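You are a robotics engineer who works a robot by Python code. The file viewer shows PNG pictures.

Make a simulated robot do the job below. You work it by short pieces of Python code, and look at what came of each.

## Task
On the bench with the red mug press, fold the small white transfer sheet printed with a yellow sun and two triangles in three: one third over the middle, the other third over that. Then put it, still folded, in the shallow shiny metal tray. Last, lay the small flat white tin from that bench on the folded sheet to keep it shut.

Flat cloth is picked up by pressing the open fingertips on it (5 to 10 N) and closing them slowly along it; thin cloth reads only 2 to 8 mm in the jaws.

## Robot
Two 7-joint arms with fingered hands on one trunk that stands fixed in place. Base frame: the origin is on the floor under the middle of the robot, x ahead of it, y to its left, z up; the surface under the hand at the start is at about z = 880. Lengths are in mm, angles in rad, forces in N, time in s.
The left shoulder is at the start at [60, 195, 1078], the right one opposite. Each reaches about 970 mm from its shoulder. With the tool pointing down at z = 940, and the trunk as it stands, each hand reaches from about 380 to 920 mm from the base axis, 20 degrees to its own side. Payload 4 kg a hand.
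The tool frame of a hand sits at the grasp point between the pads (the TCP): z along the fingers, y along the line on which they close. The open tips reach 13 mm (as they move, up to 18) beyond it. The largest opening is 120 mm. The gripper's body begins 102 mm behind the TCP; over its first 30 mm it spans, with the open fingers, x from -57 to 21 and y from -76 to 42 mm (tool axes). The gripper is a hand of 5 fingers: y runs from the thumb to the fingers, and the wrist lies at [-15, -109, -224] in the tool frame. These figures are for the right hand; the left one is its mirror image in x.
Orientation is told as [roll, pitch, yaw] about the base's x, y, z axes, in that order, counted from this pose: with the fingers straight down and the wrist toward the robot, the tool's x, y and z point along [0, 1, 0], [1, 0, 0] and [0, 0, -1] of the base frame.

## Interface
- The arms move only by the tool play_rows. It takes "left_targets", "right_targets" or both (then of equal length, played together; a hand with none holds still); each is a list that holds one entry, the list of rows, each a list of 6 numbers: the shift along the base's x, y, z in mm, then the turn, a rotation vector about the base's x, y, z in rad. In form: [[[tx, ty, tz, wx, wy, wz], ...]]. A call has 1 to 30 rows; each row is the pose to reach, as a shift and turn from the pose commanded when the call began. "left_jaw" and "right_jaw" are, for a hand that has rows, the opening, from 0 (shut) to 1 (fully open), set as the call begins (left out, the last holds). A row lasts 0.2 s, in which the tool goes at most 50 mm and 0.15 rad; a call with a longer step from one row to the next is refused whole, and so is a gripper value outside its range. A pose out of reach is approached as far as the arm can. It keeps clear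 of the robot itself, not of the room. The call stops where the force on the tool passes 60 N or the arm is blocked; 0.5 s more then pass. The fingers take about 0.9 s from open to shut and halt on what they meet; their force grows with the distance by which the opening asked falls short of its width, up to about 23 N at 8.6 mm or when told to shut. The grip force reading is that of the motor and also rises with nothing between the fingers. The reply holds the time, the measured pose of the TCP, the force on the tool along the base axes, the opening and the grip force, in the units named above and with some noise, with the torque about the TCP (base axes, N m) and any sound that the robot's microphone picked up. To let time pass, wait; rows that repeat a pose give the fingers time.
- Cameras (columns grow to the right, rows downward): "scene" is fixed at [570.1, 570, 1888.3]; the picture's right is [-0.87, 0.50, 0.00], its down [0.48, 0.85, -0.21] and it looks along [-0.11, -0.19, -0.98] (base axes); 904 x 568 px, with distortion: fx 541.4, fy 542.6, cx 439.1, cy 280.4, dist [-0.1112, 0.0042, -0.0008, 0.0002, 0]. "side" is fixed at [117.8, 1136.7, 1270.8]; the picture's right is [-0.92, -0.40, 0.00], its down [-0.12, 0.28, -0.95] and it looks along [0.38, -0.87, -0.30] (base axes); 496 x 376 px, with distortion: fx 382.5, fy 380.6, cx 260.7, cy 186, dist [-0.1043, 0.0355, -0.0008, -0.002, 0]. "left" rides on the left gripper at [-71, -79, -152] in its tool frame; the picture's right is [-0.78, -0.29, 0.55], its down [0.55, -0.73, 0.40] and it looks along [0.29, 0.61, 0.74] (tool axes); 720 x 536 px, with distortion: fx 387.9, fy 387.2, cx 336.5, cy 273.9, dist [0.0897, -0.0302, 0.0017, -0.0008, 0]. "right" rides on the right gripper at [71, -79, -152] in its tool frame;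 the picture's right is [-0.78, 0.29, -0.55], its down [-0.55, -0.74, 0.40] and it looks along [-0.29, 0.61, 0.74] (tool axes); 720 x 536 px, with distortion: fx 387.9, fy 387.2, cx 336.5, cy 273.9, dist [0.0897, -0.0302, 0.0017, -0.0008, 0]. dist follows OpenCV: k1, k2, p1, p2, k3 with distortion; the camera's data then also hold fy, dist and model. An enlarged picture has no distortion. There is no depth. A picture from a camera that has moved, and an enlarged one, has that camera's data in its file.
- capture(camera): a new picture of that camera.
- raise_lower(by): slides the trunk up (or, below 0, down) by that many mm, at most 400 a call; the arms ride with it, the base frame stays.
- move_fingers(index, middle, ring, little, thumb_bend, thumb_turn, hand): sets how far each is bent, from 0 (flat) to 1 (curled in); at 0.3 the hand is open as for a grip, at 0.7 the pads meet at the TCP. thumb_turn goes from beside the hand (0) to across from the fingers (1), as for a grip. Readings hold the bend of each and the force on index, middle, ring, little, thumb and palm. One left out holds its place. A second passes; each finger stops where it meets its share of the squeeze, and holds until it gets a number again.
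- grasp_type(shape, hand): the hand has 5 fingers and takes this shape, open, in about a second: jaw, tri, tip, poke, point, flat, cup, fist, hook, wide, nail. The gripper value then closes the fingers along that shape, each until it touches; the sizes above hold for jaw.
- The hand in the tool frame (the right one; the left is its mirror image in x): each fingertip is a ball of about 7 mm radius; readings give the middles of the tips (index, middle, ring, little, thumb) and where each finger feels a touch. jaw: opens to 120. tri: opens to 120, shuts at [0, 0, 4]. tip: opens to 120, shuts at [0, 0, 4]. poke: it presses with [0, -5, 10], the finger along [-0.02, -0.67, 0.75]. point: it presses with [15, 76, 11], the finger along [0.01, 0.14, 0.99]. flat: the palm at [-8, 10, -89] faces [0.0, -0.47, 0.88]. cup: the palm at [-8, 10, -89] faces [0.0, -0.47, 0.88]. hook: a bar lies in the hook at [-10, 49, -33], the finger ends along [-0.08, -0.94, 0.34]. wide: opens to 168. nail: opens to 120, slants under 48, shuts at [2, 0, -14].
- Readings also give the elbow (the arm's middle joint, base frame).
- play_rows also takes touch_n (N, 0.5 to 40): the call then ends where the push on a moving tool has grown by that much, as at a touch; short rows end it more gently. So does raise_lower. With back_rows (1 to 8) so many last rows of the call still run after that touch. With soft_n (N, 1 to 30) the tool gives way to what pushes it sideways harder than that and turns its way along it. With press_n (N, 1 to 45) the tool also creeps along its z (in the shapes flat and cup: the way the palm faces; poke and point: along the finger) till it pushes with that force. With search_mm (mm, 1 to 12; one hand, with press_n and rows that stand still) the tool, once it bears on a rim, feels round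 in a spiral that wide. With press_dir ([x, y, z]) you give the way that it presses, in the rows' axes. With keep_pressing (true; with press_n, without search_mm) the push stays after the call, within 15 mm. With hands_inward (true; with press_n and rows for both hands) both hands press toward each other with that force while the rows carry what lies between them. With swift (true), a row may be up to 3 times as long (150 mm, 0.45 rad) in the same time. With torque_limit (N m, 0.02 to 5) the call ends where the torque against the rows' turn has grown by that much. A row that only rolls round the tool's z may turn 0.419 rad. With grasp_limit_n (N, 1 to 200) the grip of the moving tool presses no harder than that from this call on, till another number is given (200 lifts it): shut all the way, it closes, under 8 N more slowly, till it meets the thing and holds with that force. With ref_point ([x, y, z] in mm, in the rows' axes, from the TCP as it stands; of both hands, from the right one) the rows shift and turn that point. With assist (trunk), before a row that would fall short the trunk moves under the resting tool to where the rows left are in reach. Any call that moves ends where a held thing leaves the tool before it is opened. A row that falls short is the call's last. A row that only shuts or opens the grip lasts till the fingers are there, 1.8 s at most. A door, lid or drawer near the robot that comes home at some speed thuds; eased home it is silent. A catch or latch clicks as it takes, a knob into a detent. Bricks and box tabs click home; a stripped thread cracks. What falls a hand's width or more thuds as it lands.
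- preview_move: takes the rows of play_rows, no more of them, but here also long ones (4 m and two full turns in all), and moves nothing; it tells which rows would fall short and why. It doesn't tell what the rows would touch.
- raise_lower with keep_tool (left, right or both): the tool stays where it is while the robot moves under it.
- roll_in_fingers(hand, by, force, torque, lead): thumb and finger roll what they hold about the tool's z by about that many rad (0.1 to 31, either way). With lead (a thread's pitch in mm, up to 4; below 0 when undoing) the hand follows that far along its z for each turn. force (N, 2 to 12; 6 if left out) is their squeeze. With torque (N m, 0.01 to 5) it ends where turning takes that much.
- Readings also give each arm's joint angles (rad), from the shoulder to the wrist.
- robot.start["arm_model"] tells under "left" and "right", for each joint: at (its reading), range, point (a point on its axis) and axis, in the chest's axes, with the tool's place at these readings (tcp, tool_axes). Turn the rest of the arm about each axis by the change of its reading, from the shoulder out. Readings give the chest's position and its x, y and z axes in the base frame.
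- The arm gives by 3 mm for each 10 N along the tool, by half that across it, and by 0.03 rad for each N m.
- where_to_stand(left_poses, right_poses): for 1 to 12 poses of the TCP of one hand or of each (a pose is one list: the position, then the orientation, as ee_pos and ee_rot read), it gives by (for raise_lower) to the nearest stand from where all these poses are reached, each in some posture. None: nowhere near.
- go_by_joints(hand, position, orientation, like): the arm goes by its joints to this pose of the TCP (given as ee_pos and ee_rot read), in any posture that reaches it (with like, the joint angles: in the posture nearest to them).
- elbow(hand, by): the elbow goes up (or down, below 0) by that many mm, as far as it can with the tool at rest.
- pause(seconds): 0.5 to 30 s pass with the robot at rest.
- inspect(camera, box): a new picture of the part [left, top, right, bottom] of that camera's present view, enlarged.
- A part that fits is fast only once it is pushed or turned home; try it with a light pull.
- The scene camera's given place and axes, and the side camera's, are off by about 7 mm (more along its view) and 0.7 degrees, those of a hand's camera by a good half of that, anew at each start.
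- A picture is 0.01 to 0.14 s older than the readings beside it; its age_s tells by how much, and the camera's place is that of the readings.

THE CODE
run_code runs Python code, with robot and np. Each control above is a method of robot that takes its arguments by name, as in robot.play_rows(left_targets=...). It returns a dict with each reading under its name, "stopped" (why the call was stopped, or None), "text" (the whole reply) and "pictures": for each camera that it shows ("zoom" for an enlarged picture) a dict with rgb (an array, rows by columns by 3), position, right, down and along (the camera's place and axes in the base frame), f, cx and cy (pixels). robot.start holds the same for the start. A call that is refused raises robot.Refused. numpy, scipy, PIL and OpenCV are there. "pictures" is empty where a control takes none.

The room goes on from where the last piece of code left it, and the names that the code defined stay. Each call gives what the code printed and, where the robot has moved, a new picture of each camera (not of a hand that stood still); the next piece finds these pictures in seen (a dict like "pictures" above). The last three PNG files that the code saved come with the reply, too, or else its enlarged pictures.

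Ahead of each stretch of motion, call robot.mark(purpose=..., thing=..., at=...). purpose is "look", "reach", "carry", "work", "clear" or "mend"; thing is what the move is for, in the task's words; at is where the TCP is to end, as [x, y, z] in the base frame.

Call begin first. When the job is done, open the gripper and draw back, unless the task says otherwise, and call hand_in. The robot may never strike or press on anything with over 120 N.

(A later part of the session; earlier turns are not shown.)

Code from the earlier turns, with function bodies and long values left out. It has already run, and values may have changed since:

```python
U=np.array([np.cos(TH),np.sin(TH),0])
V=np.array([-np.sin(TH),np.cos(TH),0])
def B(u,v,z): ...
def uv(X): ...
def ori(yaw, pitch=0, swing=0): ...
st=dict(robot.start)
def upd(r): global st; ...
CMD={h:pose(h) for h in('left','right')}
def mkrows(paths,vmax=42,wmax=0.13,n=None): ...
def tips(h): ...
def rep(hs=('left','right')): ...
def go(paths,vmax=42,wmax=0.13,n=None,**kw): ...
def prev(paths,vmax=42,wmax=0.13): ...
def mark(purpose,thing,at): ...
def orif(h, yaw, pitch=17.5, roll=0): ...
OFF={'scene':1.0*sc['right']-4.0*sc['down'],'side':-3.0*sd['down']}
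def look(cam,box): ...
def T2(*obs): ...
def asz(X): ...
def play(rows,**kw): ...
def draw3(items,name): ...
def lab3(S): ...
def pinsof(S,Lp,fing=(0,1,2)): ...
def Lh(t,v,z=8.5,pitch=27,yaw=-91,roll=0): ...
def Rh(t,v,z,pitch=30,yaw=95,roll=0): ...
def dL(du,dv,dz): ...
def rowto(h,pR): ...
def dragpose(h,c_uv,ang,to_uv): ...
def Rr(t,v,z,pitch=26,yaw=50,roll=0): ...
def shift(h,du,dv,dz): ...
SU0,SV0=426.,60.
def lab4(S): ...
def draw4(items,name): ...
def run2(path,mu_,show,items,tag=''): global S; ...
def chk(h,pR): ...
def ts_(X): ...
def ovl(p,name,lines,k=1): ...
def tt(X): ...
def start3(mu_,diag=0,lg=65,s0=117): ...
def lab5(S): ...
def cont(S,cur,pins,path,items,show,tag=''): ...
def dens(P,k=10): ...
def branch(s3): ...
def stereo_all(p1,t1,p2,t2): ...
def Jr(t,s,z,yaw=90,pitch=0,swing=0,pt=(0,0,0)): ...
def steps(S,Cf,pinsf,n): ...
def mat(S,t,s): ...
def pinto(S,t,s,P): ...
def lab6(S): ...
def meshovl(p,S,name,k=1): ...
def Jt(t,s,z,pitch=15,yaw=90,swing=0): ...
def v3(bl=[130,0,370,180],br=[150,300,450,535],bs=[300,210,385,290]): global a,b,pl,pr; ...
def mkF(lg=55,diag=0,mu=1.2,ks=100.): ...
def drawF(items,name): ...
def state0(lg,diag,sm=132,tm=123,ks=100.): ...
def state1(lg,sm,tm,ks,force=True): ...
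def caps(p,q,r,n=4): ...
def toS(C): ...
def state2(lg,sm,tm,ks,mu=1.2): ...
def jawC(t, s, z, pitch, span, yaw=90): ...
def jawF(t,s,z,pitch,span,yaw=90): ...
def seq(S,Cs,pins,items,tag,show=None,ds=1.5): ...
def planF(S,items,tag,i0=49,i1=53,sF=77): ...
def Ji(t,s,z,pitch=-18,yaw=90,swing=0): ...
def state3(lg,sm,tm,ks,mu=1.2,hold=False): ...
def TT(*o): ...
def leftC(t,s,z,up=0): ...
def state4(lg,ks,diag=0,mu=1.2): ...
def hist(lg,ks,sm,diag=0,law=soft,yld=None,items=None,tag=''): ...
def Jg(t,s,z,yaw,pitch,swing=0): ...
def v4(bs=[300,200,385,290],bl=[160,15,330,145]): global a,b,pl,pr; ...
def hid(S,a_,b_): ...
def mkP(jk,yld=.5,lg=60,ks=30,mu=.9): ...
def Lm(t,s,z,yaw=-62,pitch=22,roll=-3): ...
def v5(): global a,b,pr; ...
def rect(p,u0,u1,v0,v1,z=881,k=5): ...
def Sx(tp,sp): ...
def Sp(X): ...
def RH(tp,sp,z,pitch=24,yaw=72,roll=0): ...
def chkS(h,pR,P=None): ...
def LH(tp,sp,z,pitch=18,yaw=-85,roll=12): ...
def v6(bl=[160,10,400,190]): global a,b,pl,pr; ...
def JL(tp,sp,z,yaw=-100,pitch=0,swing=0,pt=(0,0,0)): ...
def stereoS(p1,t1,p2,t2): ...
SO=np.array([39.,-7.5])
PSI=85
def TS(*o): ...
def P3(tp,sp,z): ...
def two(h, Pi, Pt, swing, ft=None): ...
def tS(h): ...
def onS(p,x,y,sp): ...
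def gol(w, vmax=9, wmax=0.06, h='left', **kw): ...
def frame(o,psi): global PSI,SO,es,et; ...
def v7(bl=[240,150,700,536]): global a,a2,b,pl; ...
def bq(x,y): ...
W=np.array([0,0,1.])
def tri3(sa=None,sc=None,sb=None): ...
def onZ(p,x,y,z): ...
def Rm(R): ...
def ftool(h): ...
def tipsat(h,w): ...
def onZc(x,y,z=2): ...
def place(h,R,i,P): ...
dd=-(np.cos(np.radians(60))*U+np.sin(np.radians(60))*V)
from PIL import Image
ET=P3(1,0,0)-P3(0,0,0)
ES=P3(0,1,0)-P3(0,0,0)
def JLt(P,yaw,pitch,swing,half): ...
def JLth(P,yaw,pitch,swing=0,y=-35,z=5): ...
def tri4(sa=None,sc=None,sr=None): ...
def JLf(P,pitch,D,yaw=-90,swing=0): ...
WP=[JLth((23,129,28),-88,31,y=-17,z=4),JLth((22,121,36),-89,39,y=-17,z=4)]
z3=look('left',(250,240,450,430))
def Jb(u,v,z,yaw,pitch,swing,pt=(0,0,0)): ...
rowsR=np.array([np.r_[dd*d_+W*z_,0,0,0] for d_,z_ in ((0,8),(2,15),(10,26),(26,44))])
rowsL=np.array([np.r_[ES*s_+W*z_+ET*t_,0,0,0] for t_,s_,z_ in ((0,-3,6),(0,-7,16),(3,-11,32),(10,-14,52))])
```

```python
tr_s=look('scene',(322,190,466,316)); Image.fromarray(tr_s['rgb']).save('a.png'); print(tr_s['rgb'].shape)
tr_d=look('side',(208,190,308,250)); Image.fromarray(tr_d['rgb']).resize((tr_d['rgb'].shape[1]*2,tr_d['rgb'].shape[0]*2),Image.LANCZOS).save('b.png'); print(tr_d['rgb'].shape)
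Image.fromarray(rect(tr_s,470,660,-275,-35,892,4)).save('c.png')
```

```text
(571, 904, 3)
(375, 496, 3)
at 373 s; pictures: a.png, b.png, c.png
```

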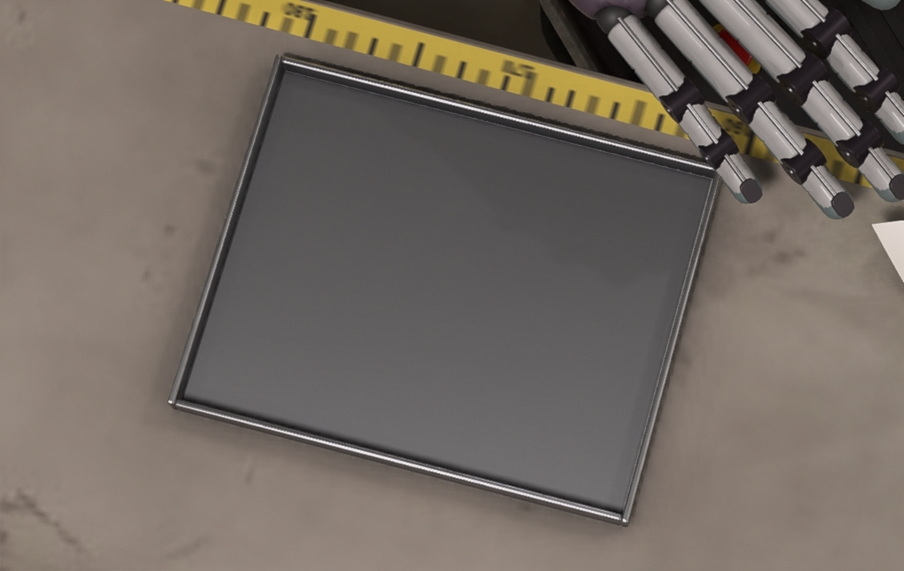

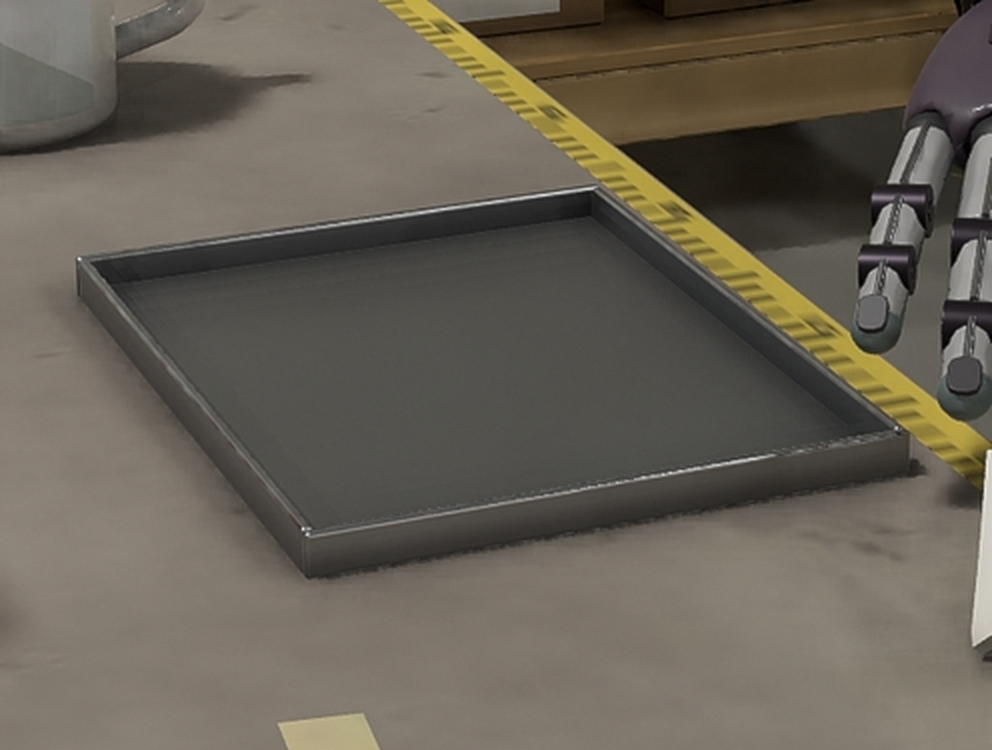

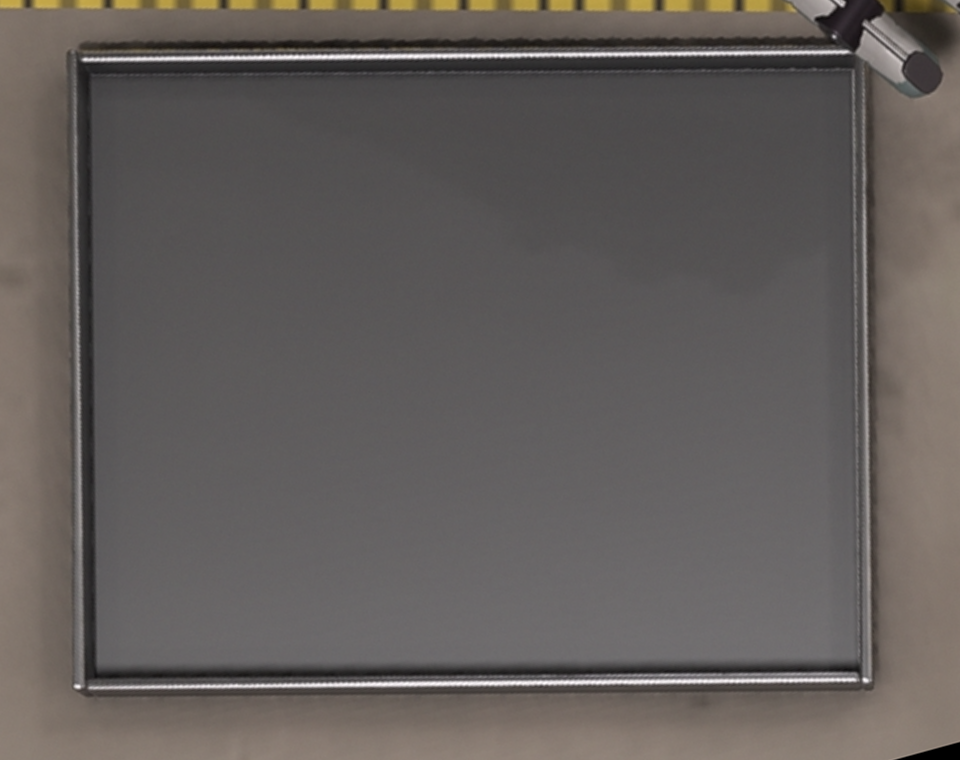

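```python
m_s=look('scene',(110,185,300,305)); Image.fromarray(rect(m_s,480,720,-700,-340,975,3)).save('a.png')
Image.fromarray(rect(m_s,480,720,-700,-340,880,3)).save('b.png')
frame((110,-289),90)
ET=P3(1,0,0)-P3(0,0,0); ES=P3(0,1,0)-P3(0,0,0)
for yw_,pi_,ro__ in ((63,0,10),(63,0,16),(63,5,12),(55,5,12),(70,5,12)):
    w_=place('right',orif('right',yw_,pi_,ro__),1,(39,12,9.5)); print(yw_,pi_,ro__,tipsat('right',w_).tolist(), uv(w_[0]+Rm(w_[1])@np.array([-15,-47,-120])).round(), uv(w_[0]+Rm(w_[1])@np.array([-15,-109,-224])).round())
```

```text
63 0 10 [[13.6, 12.5, 9.9], [39.0, 12.0, 9.5], [53.4, -6.0, 17.9], [59.4, -38.5, 36.1], [-39.6, -7.2, 32.2]] [ 483. -367.  988.] [ 439. -414. 1091.]
63 0 16 [[13.7, 12.4, 7.6], [39.0, 12.0, 9.5], [52.5, -5.5, 20.0], [56.7, -37.1, 40.3], [-41.4, -6.3, 25.7]] [ 474. -363.  987.] [ 420. -405. 1086.]
63 5 12 [[13.7, 12.1, 8.2], [39.0, 12.0, 9.5], [53.1, -6.2, 17.8], [58.5, -39.7, 34.4], [-40.6, -9.7, 25.4]] [ 479. -374.  973.] [ 429. -428. 1069.]
55 5 12 [[13.9, 15.6, 8.2], [39.0, 12.0, 9.5], [50.4, -8.0, 17.8], [51.1, -41.9, 34.4], [-42.8, 1.6, 25.4]] [ 459. -359.  973.] [ 401. -406. 1069.]
70 5 12 [[13.8, 9.0, 8.2], [39.0, 12.0, 9.5], [55.2, -4.4, 17.8], [64.6, -36.9, 34.4], [-37.3, -19.3, 25.4]] [ 499. -385.  973.] [ 456. -444. 1069.]
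at 373 s; pictures: a.png, b.png
```

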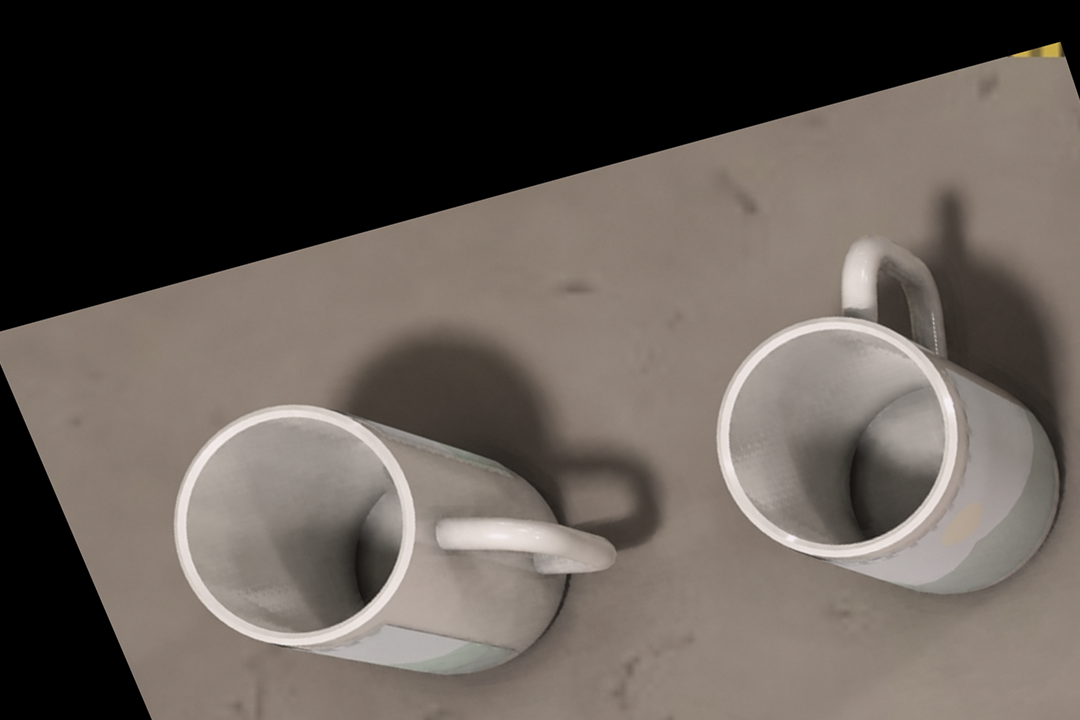

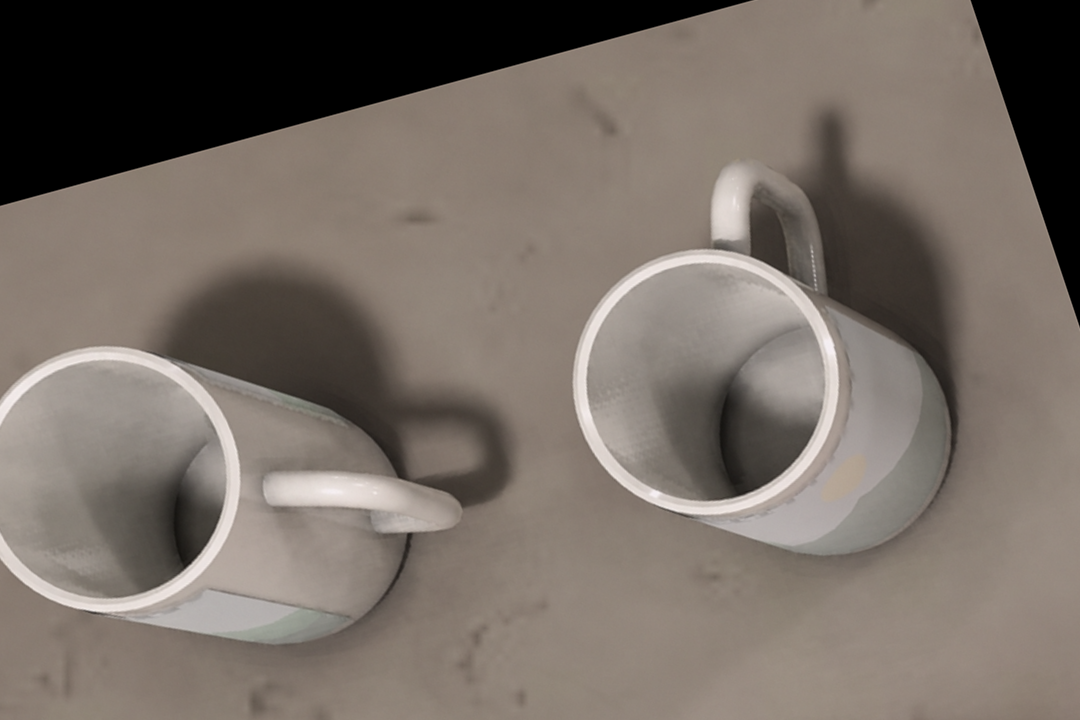

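```python
import inspect
rep()
```

```text
t 372.6 stopped None
left uvz [485.  122.5 981. ] rot [0.002, -0.673, -0.767] F [-0.   0.3 -0.5] open 0.0 ff [0.0, 0.0, 0.1, 0.0, 0.0, 0.0]
   tips [[480.3, 116.8, 979.4], [495.5, 117.0, 979.2], [512.6, 123.3, 981.4], [526.6, 130.4, 994.2], [485.5, 129.1, 970.9]]
right uvz [420.4 -74.9 848.3] rot [-0.043, -0.456, 1.852] F [-0.2  0.4 -0.2] open 0.0 ff [0.0, 0.1, 0.0, 0.0, 0.0, 0.1]
   tips [[455.4, 14.1, 921.6], [480.7, 13.2, 923.4], [494.5, -6.9, 924.2], [499.4, -44.3, 926.6], [400.7, -12.1, 927.6]]
at 373 s; pictures: none, as the robot has not moved
```

```python
ps={c:robot.capture(camera=c)['pictures'][c] for c in ['scene','side','left','right']}
Image.fromarray(ps['scene']['rgb']).save('/tmp/a.png')
a=np.concatenate([ps['left']['rgb'],ps['right']['rgb']],1)
Image.fromarray(a).save('/tmp/b.png')
p=look('side',(130,140,330,280)); Image.fromarray(p['rgb']).save('/tmp/c.png')
```

```text
at 373 s; pictures: a.png, b.png, c.png
```

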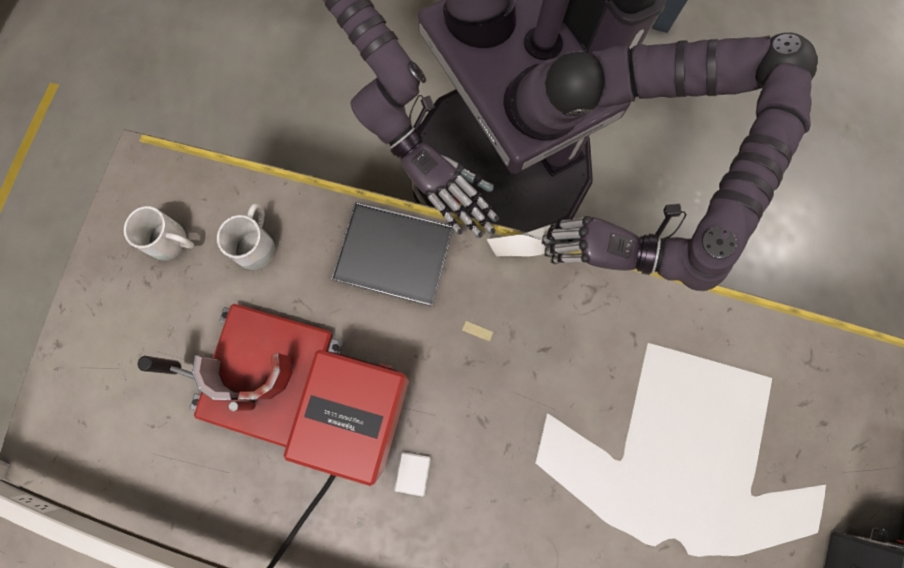

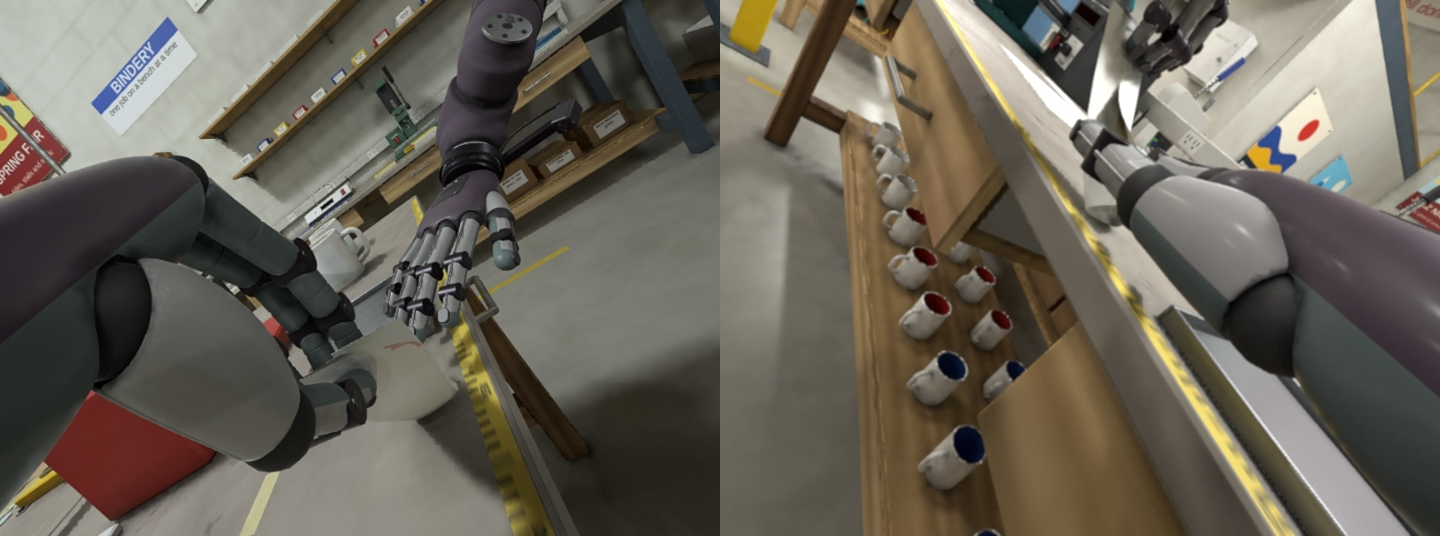

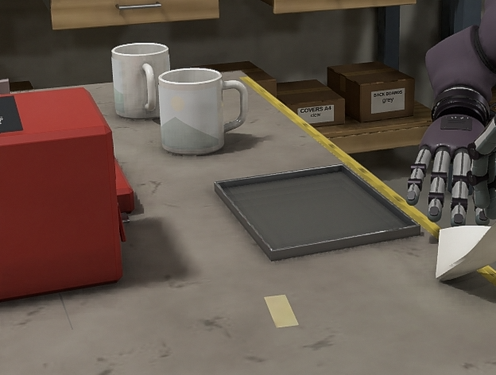

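```python
p1=look('side',(285,200,385,275)); p2=look('scene',(470,200,590,275)); p3=look('right',(330,30,470,160))
Image.fromarray(p1['rgb']).save('/tmp/a.png');Image.fromarray(p2['rgb']).save('/tmp/b.png');Image.fromarray(p3['rgb']).save('/tmp/c.png')
print(SO,PSI,SU0,SV0,OFF)
```

```text
[ 110. -289.] 90 426.0 60.0 {'scene': array([-2.8, -2.9,  0.9]), 'side': array([ 0.4, -0.8,  2.9])}
at 373 s; pictures: a.png, b.png, c.png
```

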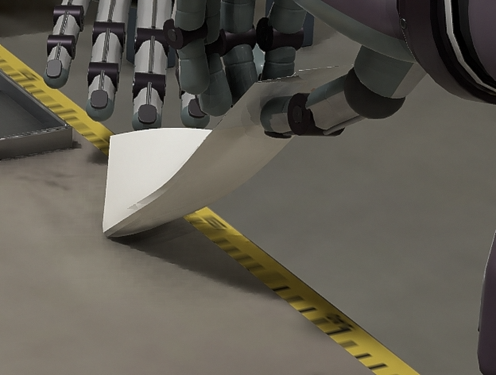

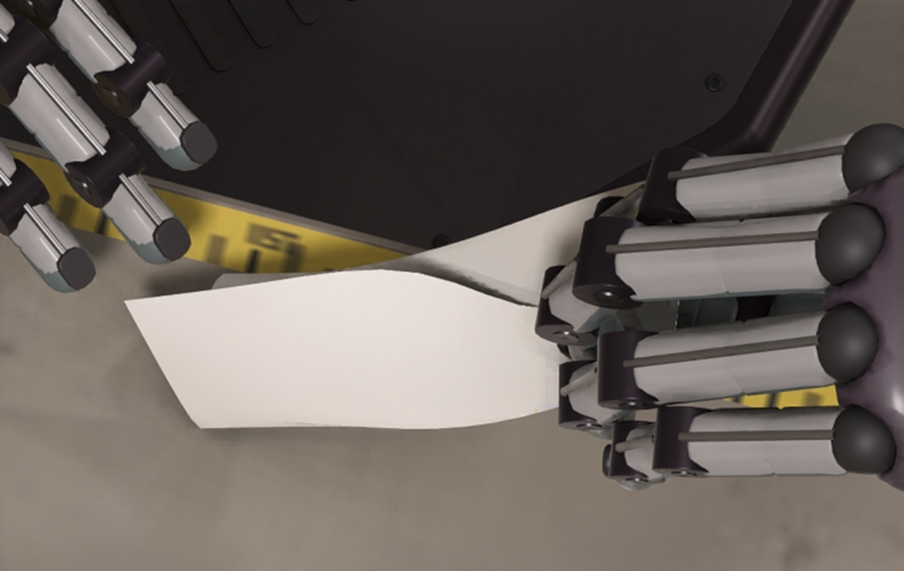

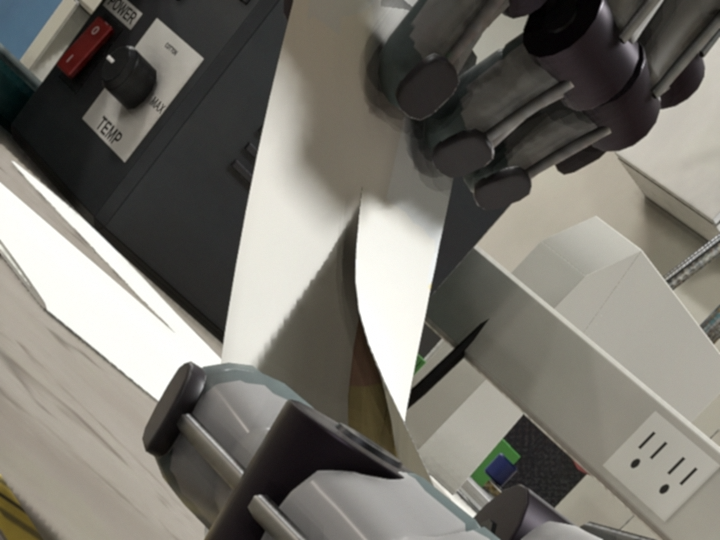

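```python
RP=orif('right',63,0,11)
wR=[place('right',orif('right',62,12,5),1,(-62,150,62)),place('right',RP,1,(-50,62,62))]
wL=[(B(505,112,1015),ori(-90,39)),(B(550,10,1032),ori(-92,39)),(B(563,-125,1030),ori(-93,39))]
for w in wR: print(uv(w[0]),tipsat('right',w).tolist())
prev({'left':wL,'right':wR},vmax=22)
rows=mkrows({'left':wL,'right':wR},22,0.1)
print(len(rows['left']))
for a,b in zip(rows['left'],rows['right']): print(uv(CMD['left'][0]+a[:3]),uv(CMD['right'][0]+b[:3]))
```

```text
[ 410.8 -183.   894.7] [[-87.4, 150.2, 62.0], [-62.0, 150.0, 62.0], [-47.6, 130.7, 66.4], [-41.5, 95.0, 77.1], [-140.7, 125.6, 78.3]]
[ 421.4 -278.3  920.1] [[-75.4, 62.5, 62.0], [-50.0, 62.0, 62.0], [-35.8, 44.1, 70.7], [-30.0, 11.7, 89.4], [-128.9, 42.9, 83.6]]
16 every row is in reach
left fingertips at the last pose, as now bent (base frame): [[486.0, 303.0, 1028.0], [498.0, 314.0, 1028.0], [505.0, 329.0, 1029.0], [512.0, 344.0, 1043.0], [481.0, 315.0, 1019.0]]
right fingertips at the last pose, as now bent (base frame): [[443.0, 208.0, 937.0], [462.0, 226.0, 936.0], [484.0, 224.0, 945.0], [511.0, 206.0, 965.0], [419.0, 158.0, 959.0]]
16
[489.1 121.8 988. ] [419.7 -79.3 853.8]
[ 494.9  119.2 1000.3] [418.  -88.5 858. ]
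[ 505.9  111.2 1015.6] [ 415.8 -102.5  864.3]
[ 517.8   95.6 1022. ] [ 414.1 -116.7  870.3]
[ 527.5   77.7 1026.1] [ 412.7 -130.9  876.1]
[ 535.7   58.9 1028.9] [ 411.8 -145.3  881.7]
[ 542.7   39.4 1030.8] [ 411.1 -159.9  887. ]
[ 548.1   19.4 1031.9] [ 410.8 -174.5  892. ]
[ 551.8   -1.  1032. ] [ 410.8 -189.2  896.7]
[ 554.9  -21.6 1032. ] [ 411.4 -204.   901.2]
[ 557.6  -42.2 1031.9] [ 412.5 -218.9  905.5]
[ 559.9  -62.8 1031.7] [ 414.1 -233.7  909.5]
[ 561.6  -83.5 1031.3] [ 416.1 -248.6  913.3]
[ 562.6 -104.2 1030.8] [ 418.6 -263.4  916.8]
[ 563.  -118.1 1030.3] [ 420.4 -273.3  919. ]
[ 563. -125. 1030.] [ 421.4 -278.3  920.1]
at 373 s; pictures: scene, side
```

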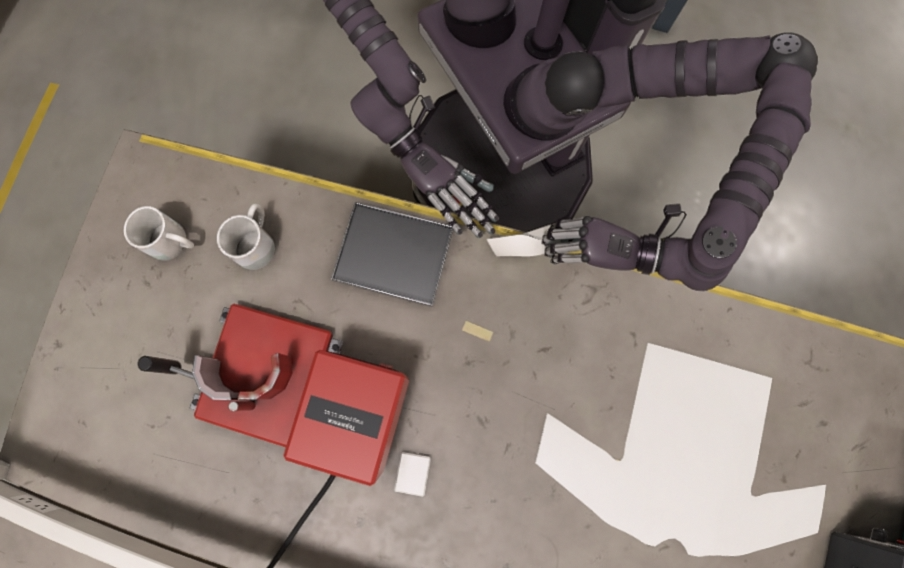

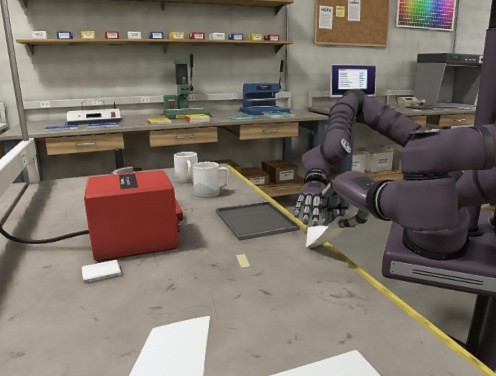

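```python
print(T2((p2,126,300),(p1,110,133)))
print(T2((p2,199,427),(p1,104,236)))
print(tips('right'))
```

```text
(array([496.4,   9.3, 917.9]), [0.4, 0.4])
(array([512.5,  36.4, 879.9]), [0.6, 0.6])
[[455.4  14.1 921.6]
 [480.7  13.2 923.4]
 [494.5  -6.9 924.2]
 [499.4 -44.3 926.6]
 [400.7 -12.1 927.6]]
at 373 s; pictures: none, as the robot has not moved
```

```python
wR=[place('right',orif('right',61,21,2),1,(-74,214,53)),place('right',orif('right',62,12,5),1,(-66,145,62)),place('right',RP,1,(-50,62,62))]
wL=[(B(497,123,1008),ori(-89,39)),(B(525,90,1026),ori(-90,39)),(B(553,0,1032),ori(-92,39)),(B(563,-125,1030),ori(-93,39))]
mark('carry','folded transfer sheet',wL[-1][0])
r=go({'left':wL,'right':wR},vmax=20,wmax=0.1)
rep()
p1=look('side',(200,130,330,250)); p2=look('scene',(322,180,476,316))
Image.fromarray(p1['rgb']).save('/tmp/a.png');Image.fromarray(p2['rgb']).save('/tmp/b.png')
```

```text
t 376.6 stopped None
left uvz [ 563.1 -121.6 1029.5] rot [0.005, -0.677, -0.837] F [ 0.9 -0.1  0.7] open 0.0 ff [0.0, 0.0, 0.1, 0.0, 0.1, 0.0]
   tips [[556.2, -127.8, 1028.1], [573.3, -127.9, 1027.8], [590.7, -122.7, 1029.9], [605.2, -116.5, 1042.8], [562.2, -115.1, 1019.5]]
right uvz [ 420.3 -278.6  915.7] rot [-0.187, 0.021, 1.887] F [-0.1 -0.7 -0.7] open 114.1 ff [0.0, 0.0, 0.0, 0.1, 0.1, 0.1]
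   tips [[458.9, -165.9, 936.1], [485.0, -166.8, 934.9], [499.4, -184.6, 943.7], [505.5, -216.6, 962.8], [406.4, -185.7, 958.0]]
at 377 s; pictures: scene, right, left, side, a.png, b.png
```

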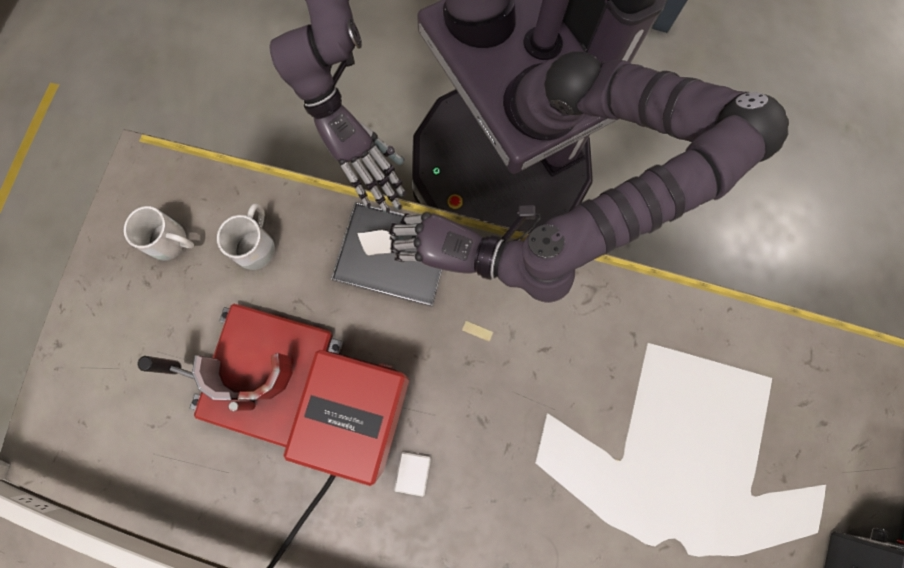

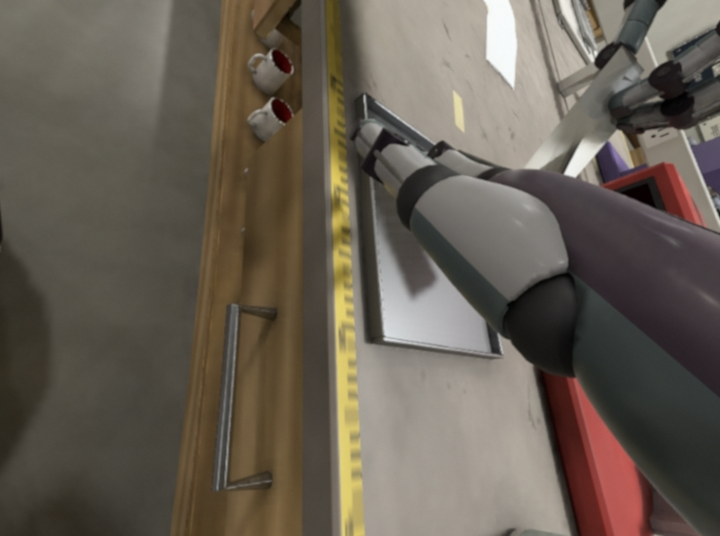

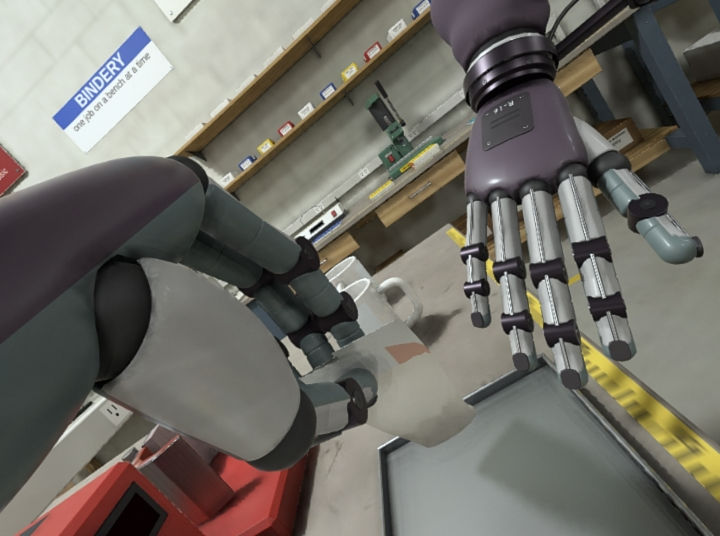

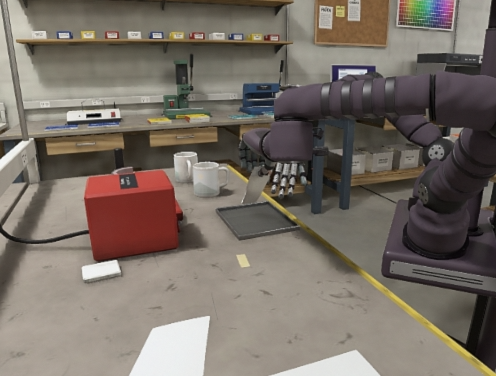

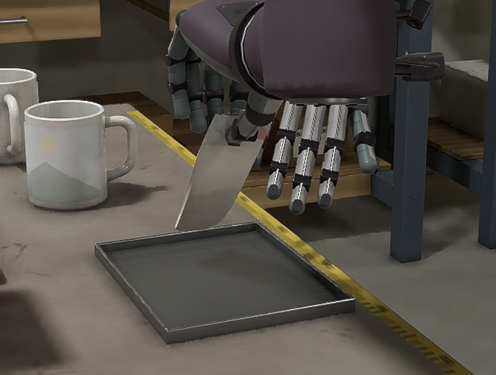

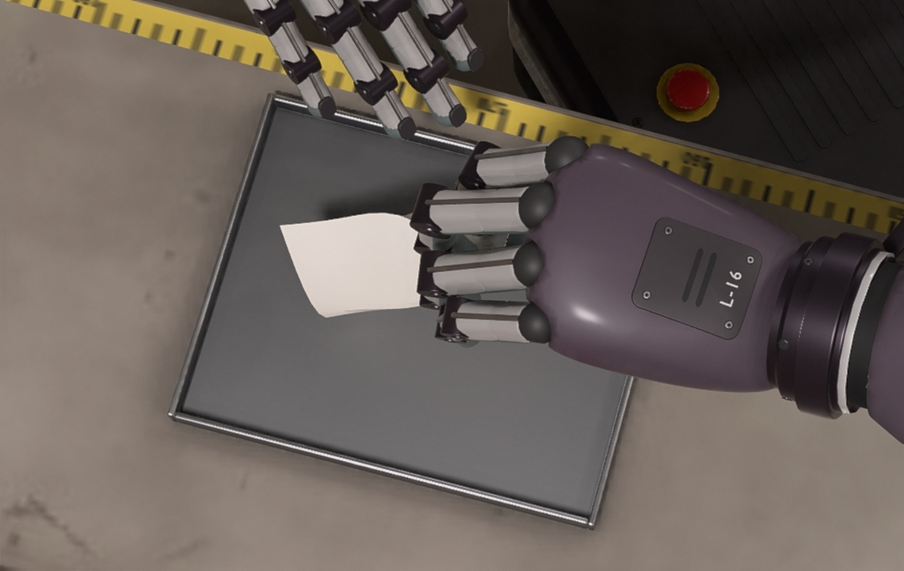

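```python
print(T2((p2,324,316),(p1,176,229)))
pl=seen['left']
p3=look('left',(290,290,500,470)); Image.fromarray(p3['rgb']).save('/tmp/a.png')
p4=look('side',(228,160,288,215)); Image.fromarray(p4['rgb']).save('/tmp/b.png')
r=upd(robot.capture(camera='scene')); rep()
print(uv(CMD['left'][0]),uv(CMD['right'][0]))
print({k:v for k,v in st.items() if 'joint' in k or 'chest' in k or 'elbow' in k})
```

```text
(array([ 585. , -196.9,  916.6]), [0.3, 0.3])
t 376.6 stopped None
left uvz [ 563.1 -121.6 1029.5] rot [0.005, -0.677, -0.837] F [ 0.9 -0.1  0.7] open 0.0 ff [0.0, 0.0, 0.1, 0.0, 0.1, 0.0]
   tips [[556.2, -127.8, 1028.1], [573.3, -127.9, 1027.8], [590.7, -122.7, 1029.9], [605.2, -116.5, 1042.8], [562.2, -115.1, 1019.5]]
right uvz [ 420.3 -278.6  915.7] rot [-0.187, 0.021, 1.887] F [-0.1 -0.7 -0.7] open 114.1 ff [0.0, 0.0, 0.0, 0.1, 0.1, 0.1]
   tips [[458.9, -165.9, 936.1], [485.0, -166.8, 934.9], [499.4, -184.6, 943.7], [505.5, -216.6, 962.8], [406.4, -185.7, 958.0]]
[ 563. -125. 1030.] [ 421.4 -278.3  920.1]
{'left_joint angles': [-1.03, -0.602, -1.162, 1.986, 0.428, 0.77, -1.482], 'left_elbow': [-6.3, 463.6, 1218.5], 'right_joint angles': [0.297, 0.777, 1.168, 1.932, -0.663, 0.773, -0.801], 'right_elbow': [316.3, -316.4, 1208.6], 'chest position': [1.2, 0.9, 996.7], 'chest axes': [[1.0, 0.0, -0.0014], [0.0, 1.0, -0.0011], [0.0014, 0.0011, 1.0]], "left joints allow a turn about the tool's z of": [2.967, -3.84], "right joints allow a turn about the tool's z of": [0.524, -2.793]}
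at 377 s; pictures: a.png, b.png
```

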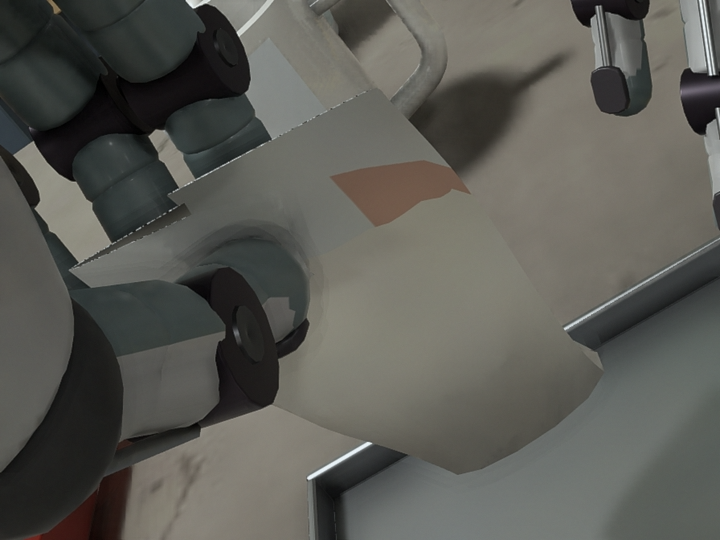

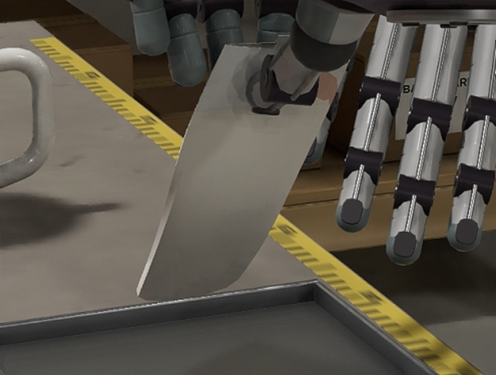

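```python
E=np.array([-236,882.5])
def arc(a,r,u=564): return B(u,E[0]+r*np.cos(np.radians(a)),E[1]+r*np.sin(np.radians(a)))
wL=[(B(563,-156,1008),ori(-93,39)),(arc(52,136),ori(-93,40)),(arc(40,136),ori(-93,42)),(arc(28,136),ori(-93,43)),(arc(18,136.5),ori(-93,43))]
for w in wL: print(uv(w[0]))
prev({'left':wL},vmax=14)
mark('carry','folded transfer sheet',wL[-1][0])
r=gol(wL,vmax=13,wmax=0.06)
rep()
p1=look('side',(200,150,320,250)); p2=look('scene',(322,180,476,316))
Image.fromarray(p1['rgb']).save('/tmp/a.png');Image.fromarray(p2['rgb']).save('/tmp/b.png')
```

```text
[ 563. -156. 1008.]
[ 564.  -152.3  989.7]
[ 564.  -131.8  969.9]
[ 564.  -115.9  946.3]
[ 564.  -106.2  924.7]
13 every row is in reach
left fingertips at the last pose, as now bent (base frame): [[472.0, 315.0, 923.0], [485.0, 327.0, 923.0], [493.0, 343.0, 924.0], [499.0, 359.0, 937.0], [468.0, 328.0, 913.0]]
t 379.6 stopped None
left uvz [ 564.1 -105.6  924.7] rot [0.008, -0.748, -0.842] F [0.6 0.6 0.4] open 0.0 ff [0.0, 0.0, 0.0, 0.0, 0.0, 0.0]
   tips [[557.1, -111.8, 923.8], [574.2, -112.0, 923.4], [591.6, -106.7, 925.2], [606.1, -99.7, 937.6], [563.1, -99.8, 914.2]]
right uvz [ 420.4 -278.5  915.5] rot [-0.187, 0.023, 1.887] F [ 0.4 -0.3  0.1] open 114.1 ff [0.0, 0.1, 0.0, 0.1, 0.0, 0.0]
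   tips [[459.0, -165.8, 935.6], [485.1, -166.7, 934.5], [499.5, -184.5, 943.3], [505.6, -216.4, 962.4], [406.5, -185.5, 957.6]]
at 380 s; pictures: scene, left, side, a.png, b.png
```

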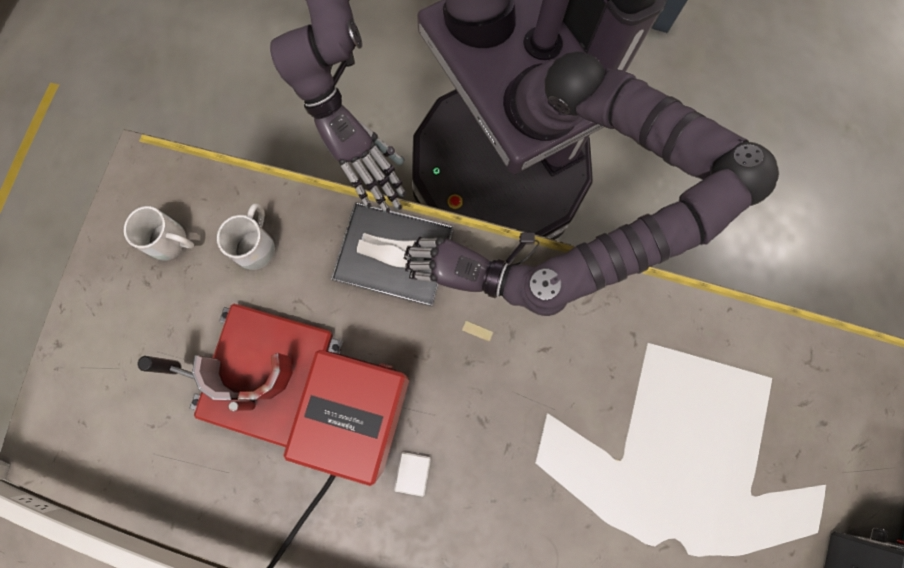

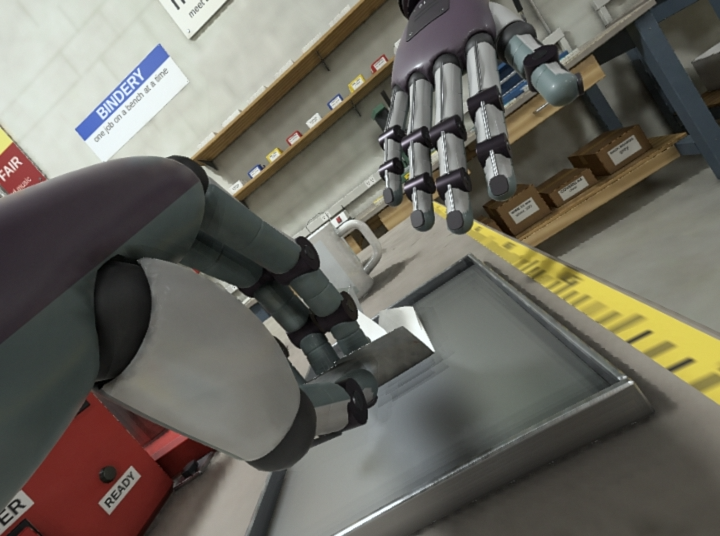

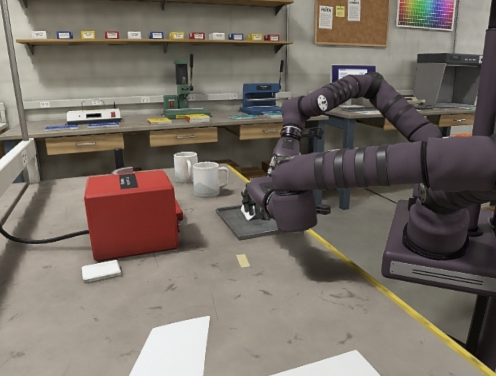

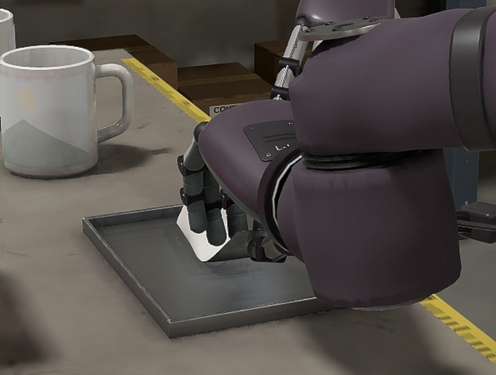

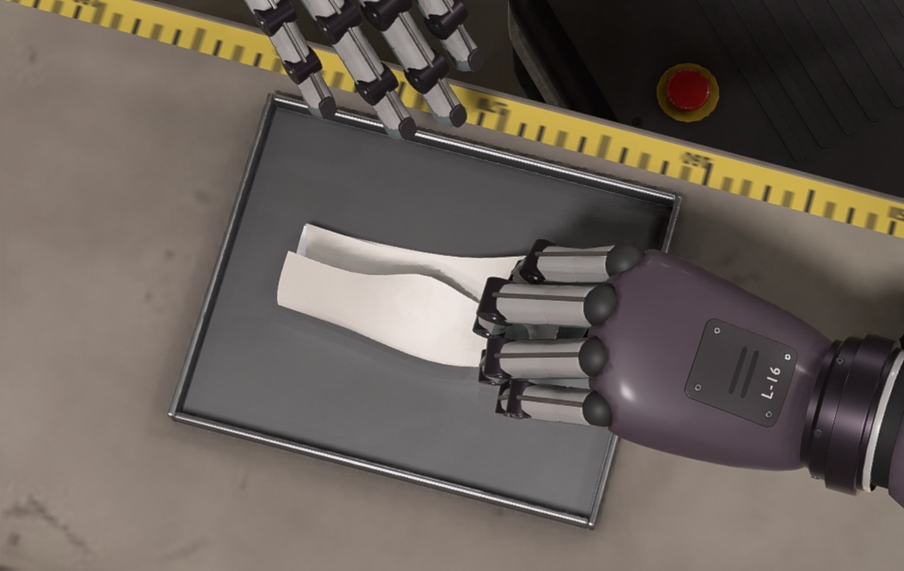

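```python
p2=look('scene',(348,220,428,275)); Image.fromarray(p2['rgb']).save('/tmp/a.png')
p3=look('left',(340,290,460,390)); Image.fromarray(p3['rgb']).save('/tmp/b.png')
p4=look('right',(330,100,560,330)); Image.fromarray(p4['rgb']).save('/tmp/c.png')
```

```text
at 380 s; pictures: a.png, b.png, c.png
```

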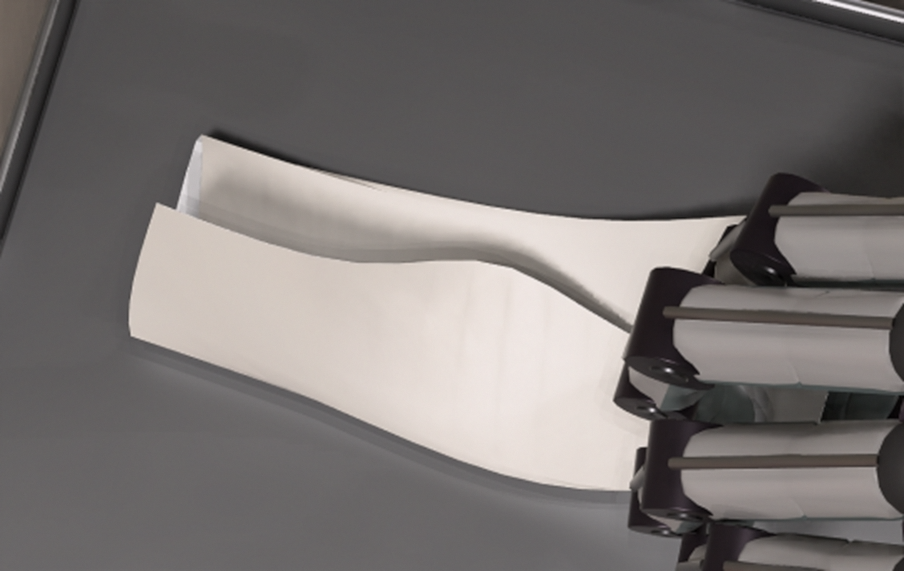

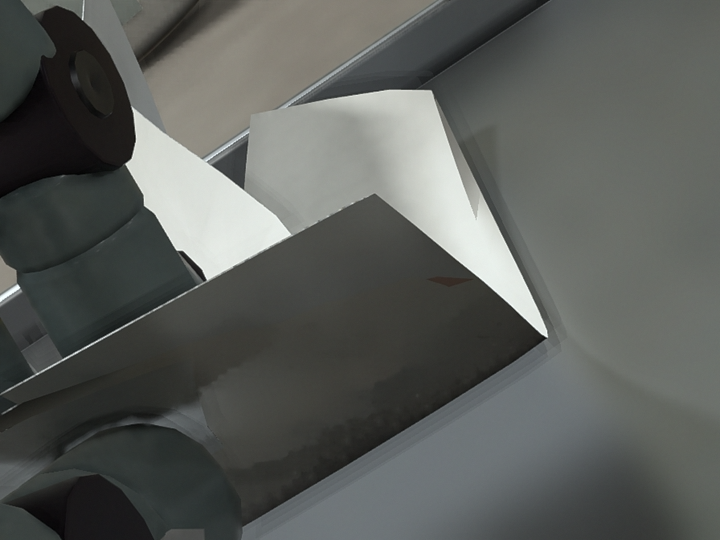

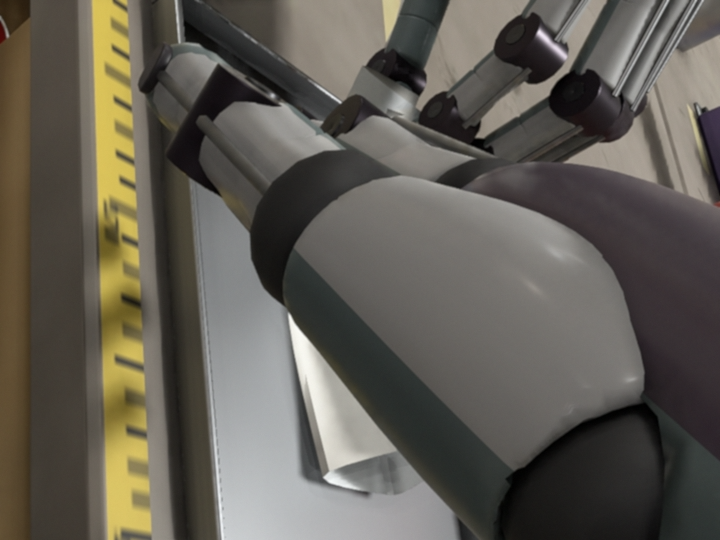

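```python
print('V end',TS((p2,203,135),(p3,432,90)),TS((p2,203,135),(p4,326,479)))
for n,x,y,z in [('Vend',203,135,5),('far end',131,336,3),('V',400,190,3),('V',600,219,8),('V',745,215,25),('far',330,408,3),('far',540,482,6),('far',630,490,15)]:
    print(n,onZ(p2,x,y,z))
for x,y in [(157,203),(350,261),(480,260),(520,270),(630,330)]:
    print((x,y),[onZ(p2,x,y,z).tolist() for z in (10,20,30,42)])
print(tS('left')); print(tS('right'))
im=rect(p2,520,610,-245,-100,z=885,k=6)
Image.fromarray(im).save('/tmp/a.png')
p5=look('side',(235,195,275,230)); Image.fromarray(p5['rgb']).save('/tmp/b.png')
```

```text
V end ([4.1, 7.3, 12.7], [0.9, 0.9]) ([5.0, 4.8, 15.7], [3.0, 3.0])
Vend [1.1 5.3 5. ]
far end [41.4  3.3  3. ]
V [ 1.2 43.5  3. ]
V [-1.9 81.8  8. ]
V [ -5.1 109.7  25. ]
far [44.9 43.   3. ]
far [48.9 84.9  6. ]
far [ 48.  102.4  15. ]
(157, 203) [[17.3, 2.0, 10.0], [19.8, 4.3, 20.0], [22.3, 6.5, 30.0], [25.3, 9.3, 42.0]]
(350, 261) [[18.6, 39.7, 10.0], [21.1, 41.6, 20.0], [23.5, 43.5, 30.0], [26.5, 45.8, 42.0]]
(480, 260) [[12.1, 62.9, 10.0], [14.6, 64.6, 20.0], [17.1, 66.2, 30.0], [20.2, 68.2, 42.0]]
(520, 270) [[12.0, 70.6, 10.0], [14.5, 72.2, 20.0], [17.0, 73.7, 30.0], [20.1, 75.6, 42.0]]
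(630, 330) [[17.6, 93.4, 10.0], [20.1, 94.7, 20.0], [22.6, 96.1, 30.0], [25.6, 97.7, 42.0]]
[[21.1, 117.2, 43.8], [38.2, 117.0, 43.4], [55.6, 122.3, 45.2], [70.1, 129.3, 57.6], [27.1, 129.2, 34.2]]
[[-77.0, 63.2, 55.6], [-50.9, 62.3, 54.5], [-36.5, 44.5, 63.3], [-30.4, 12.6, 82.4], [-129.5, 43.5, 77.6]]
at 380 s; pictures: a.png, b.png
```

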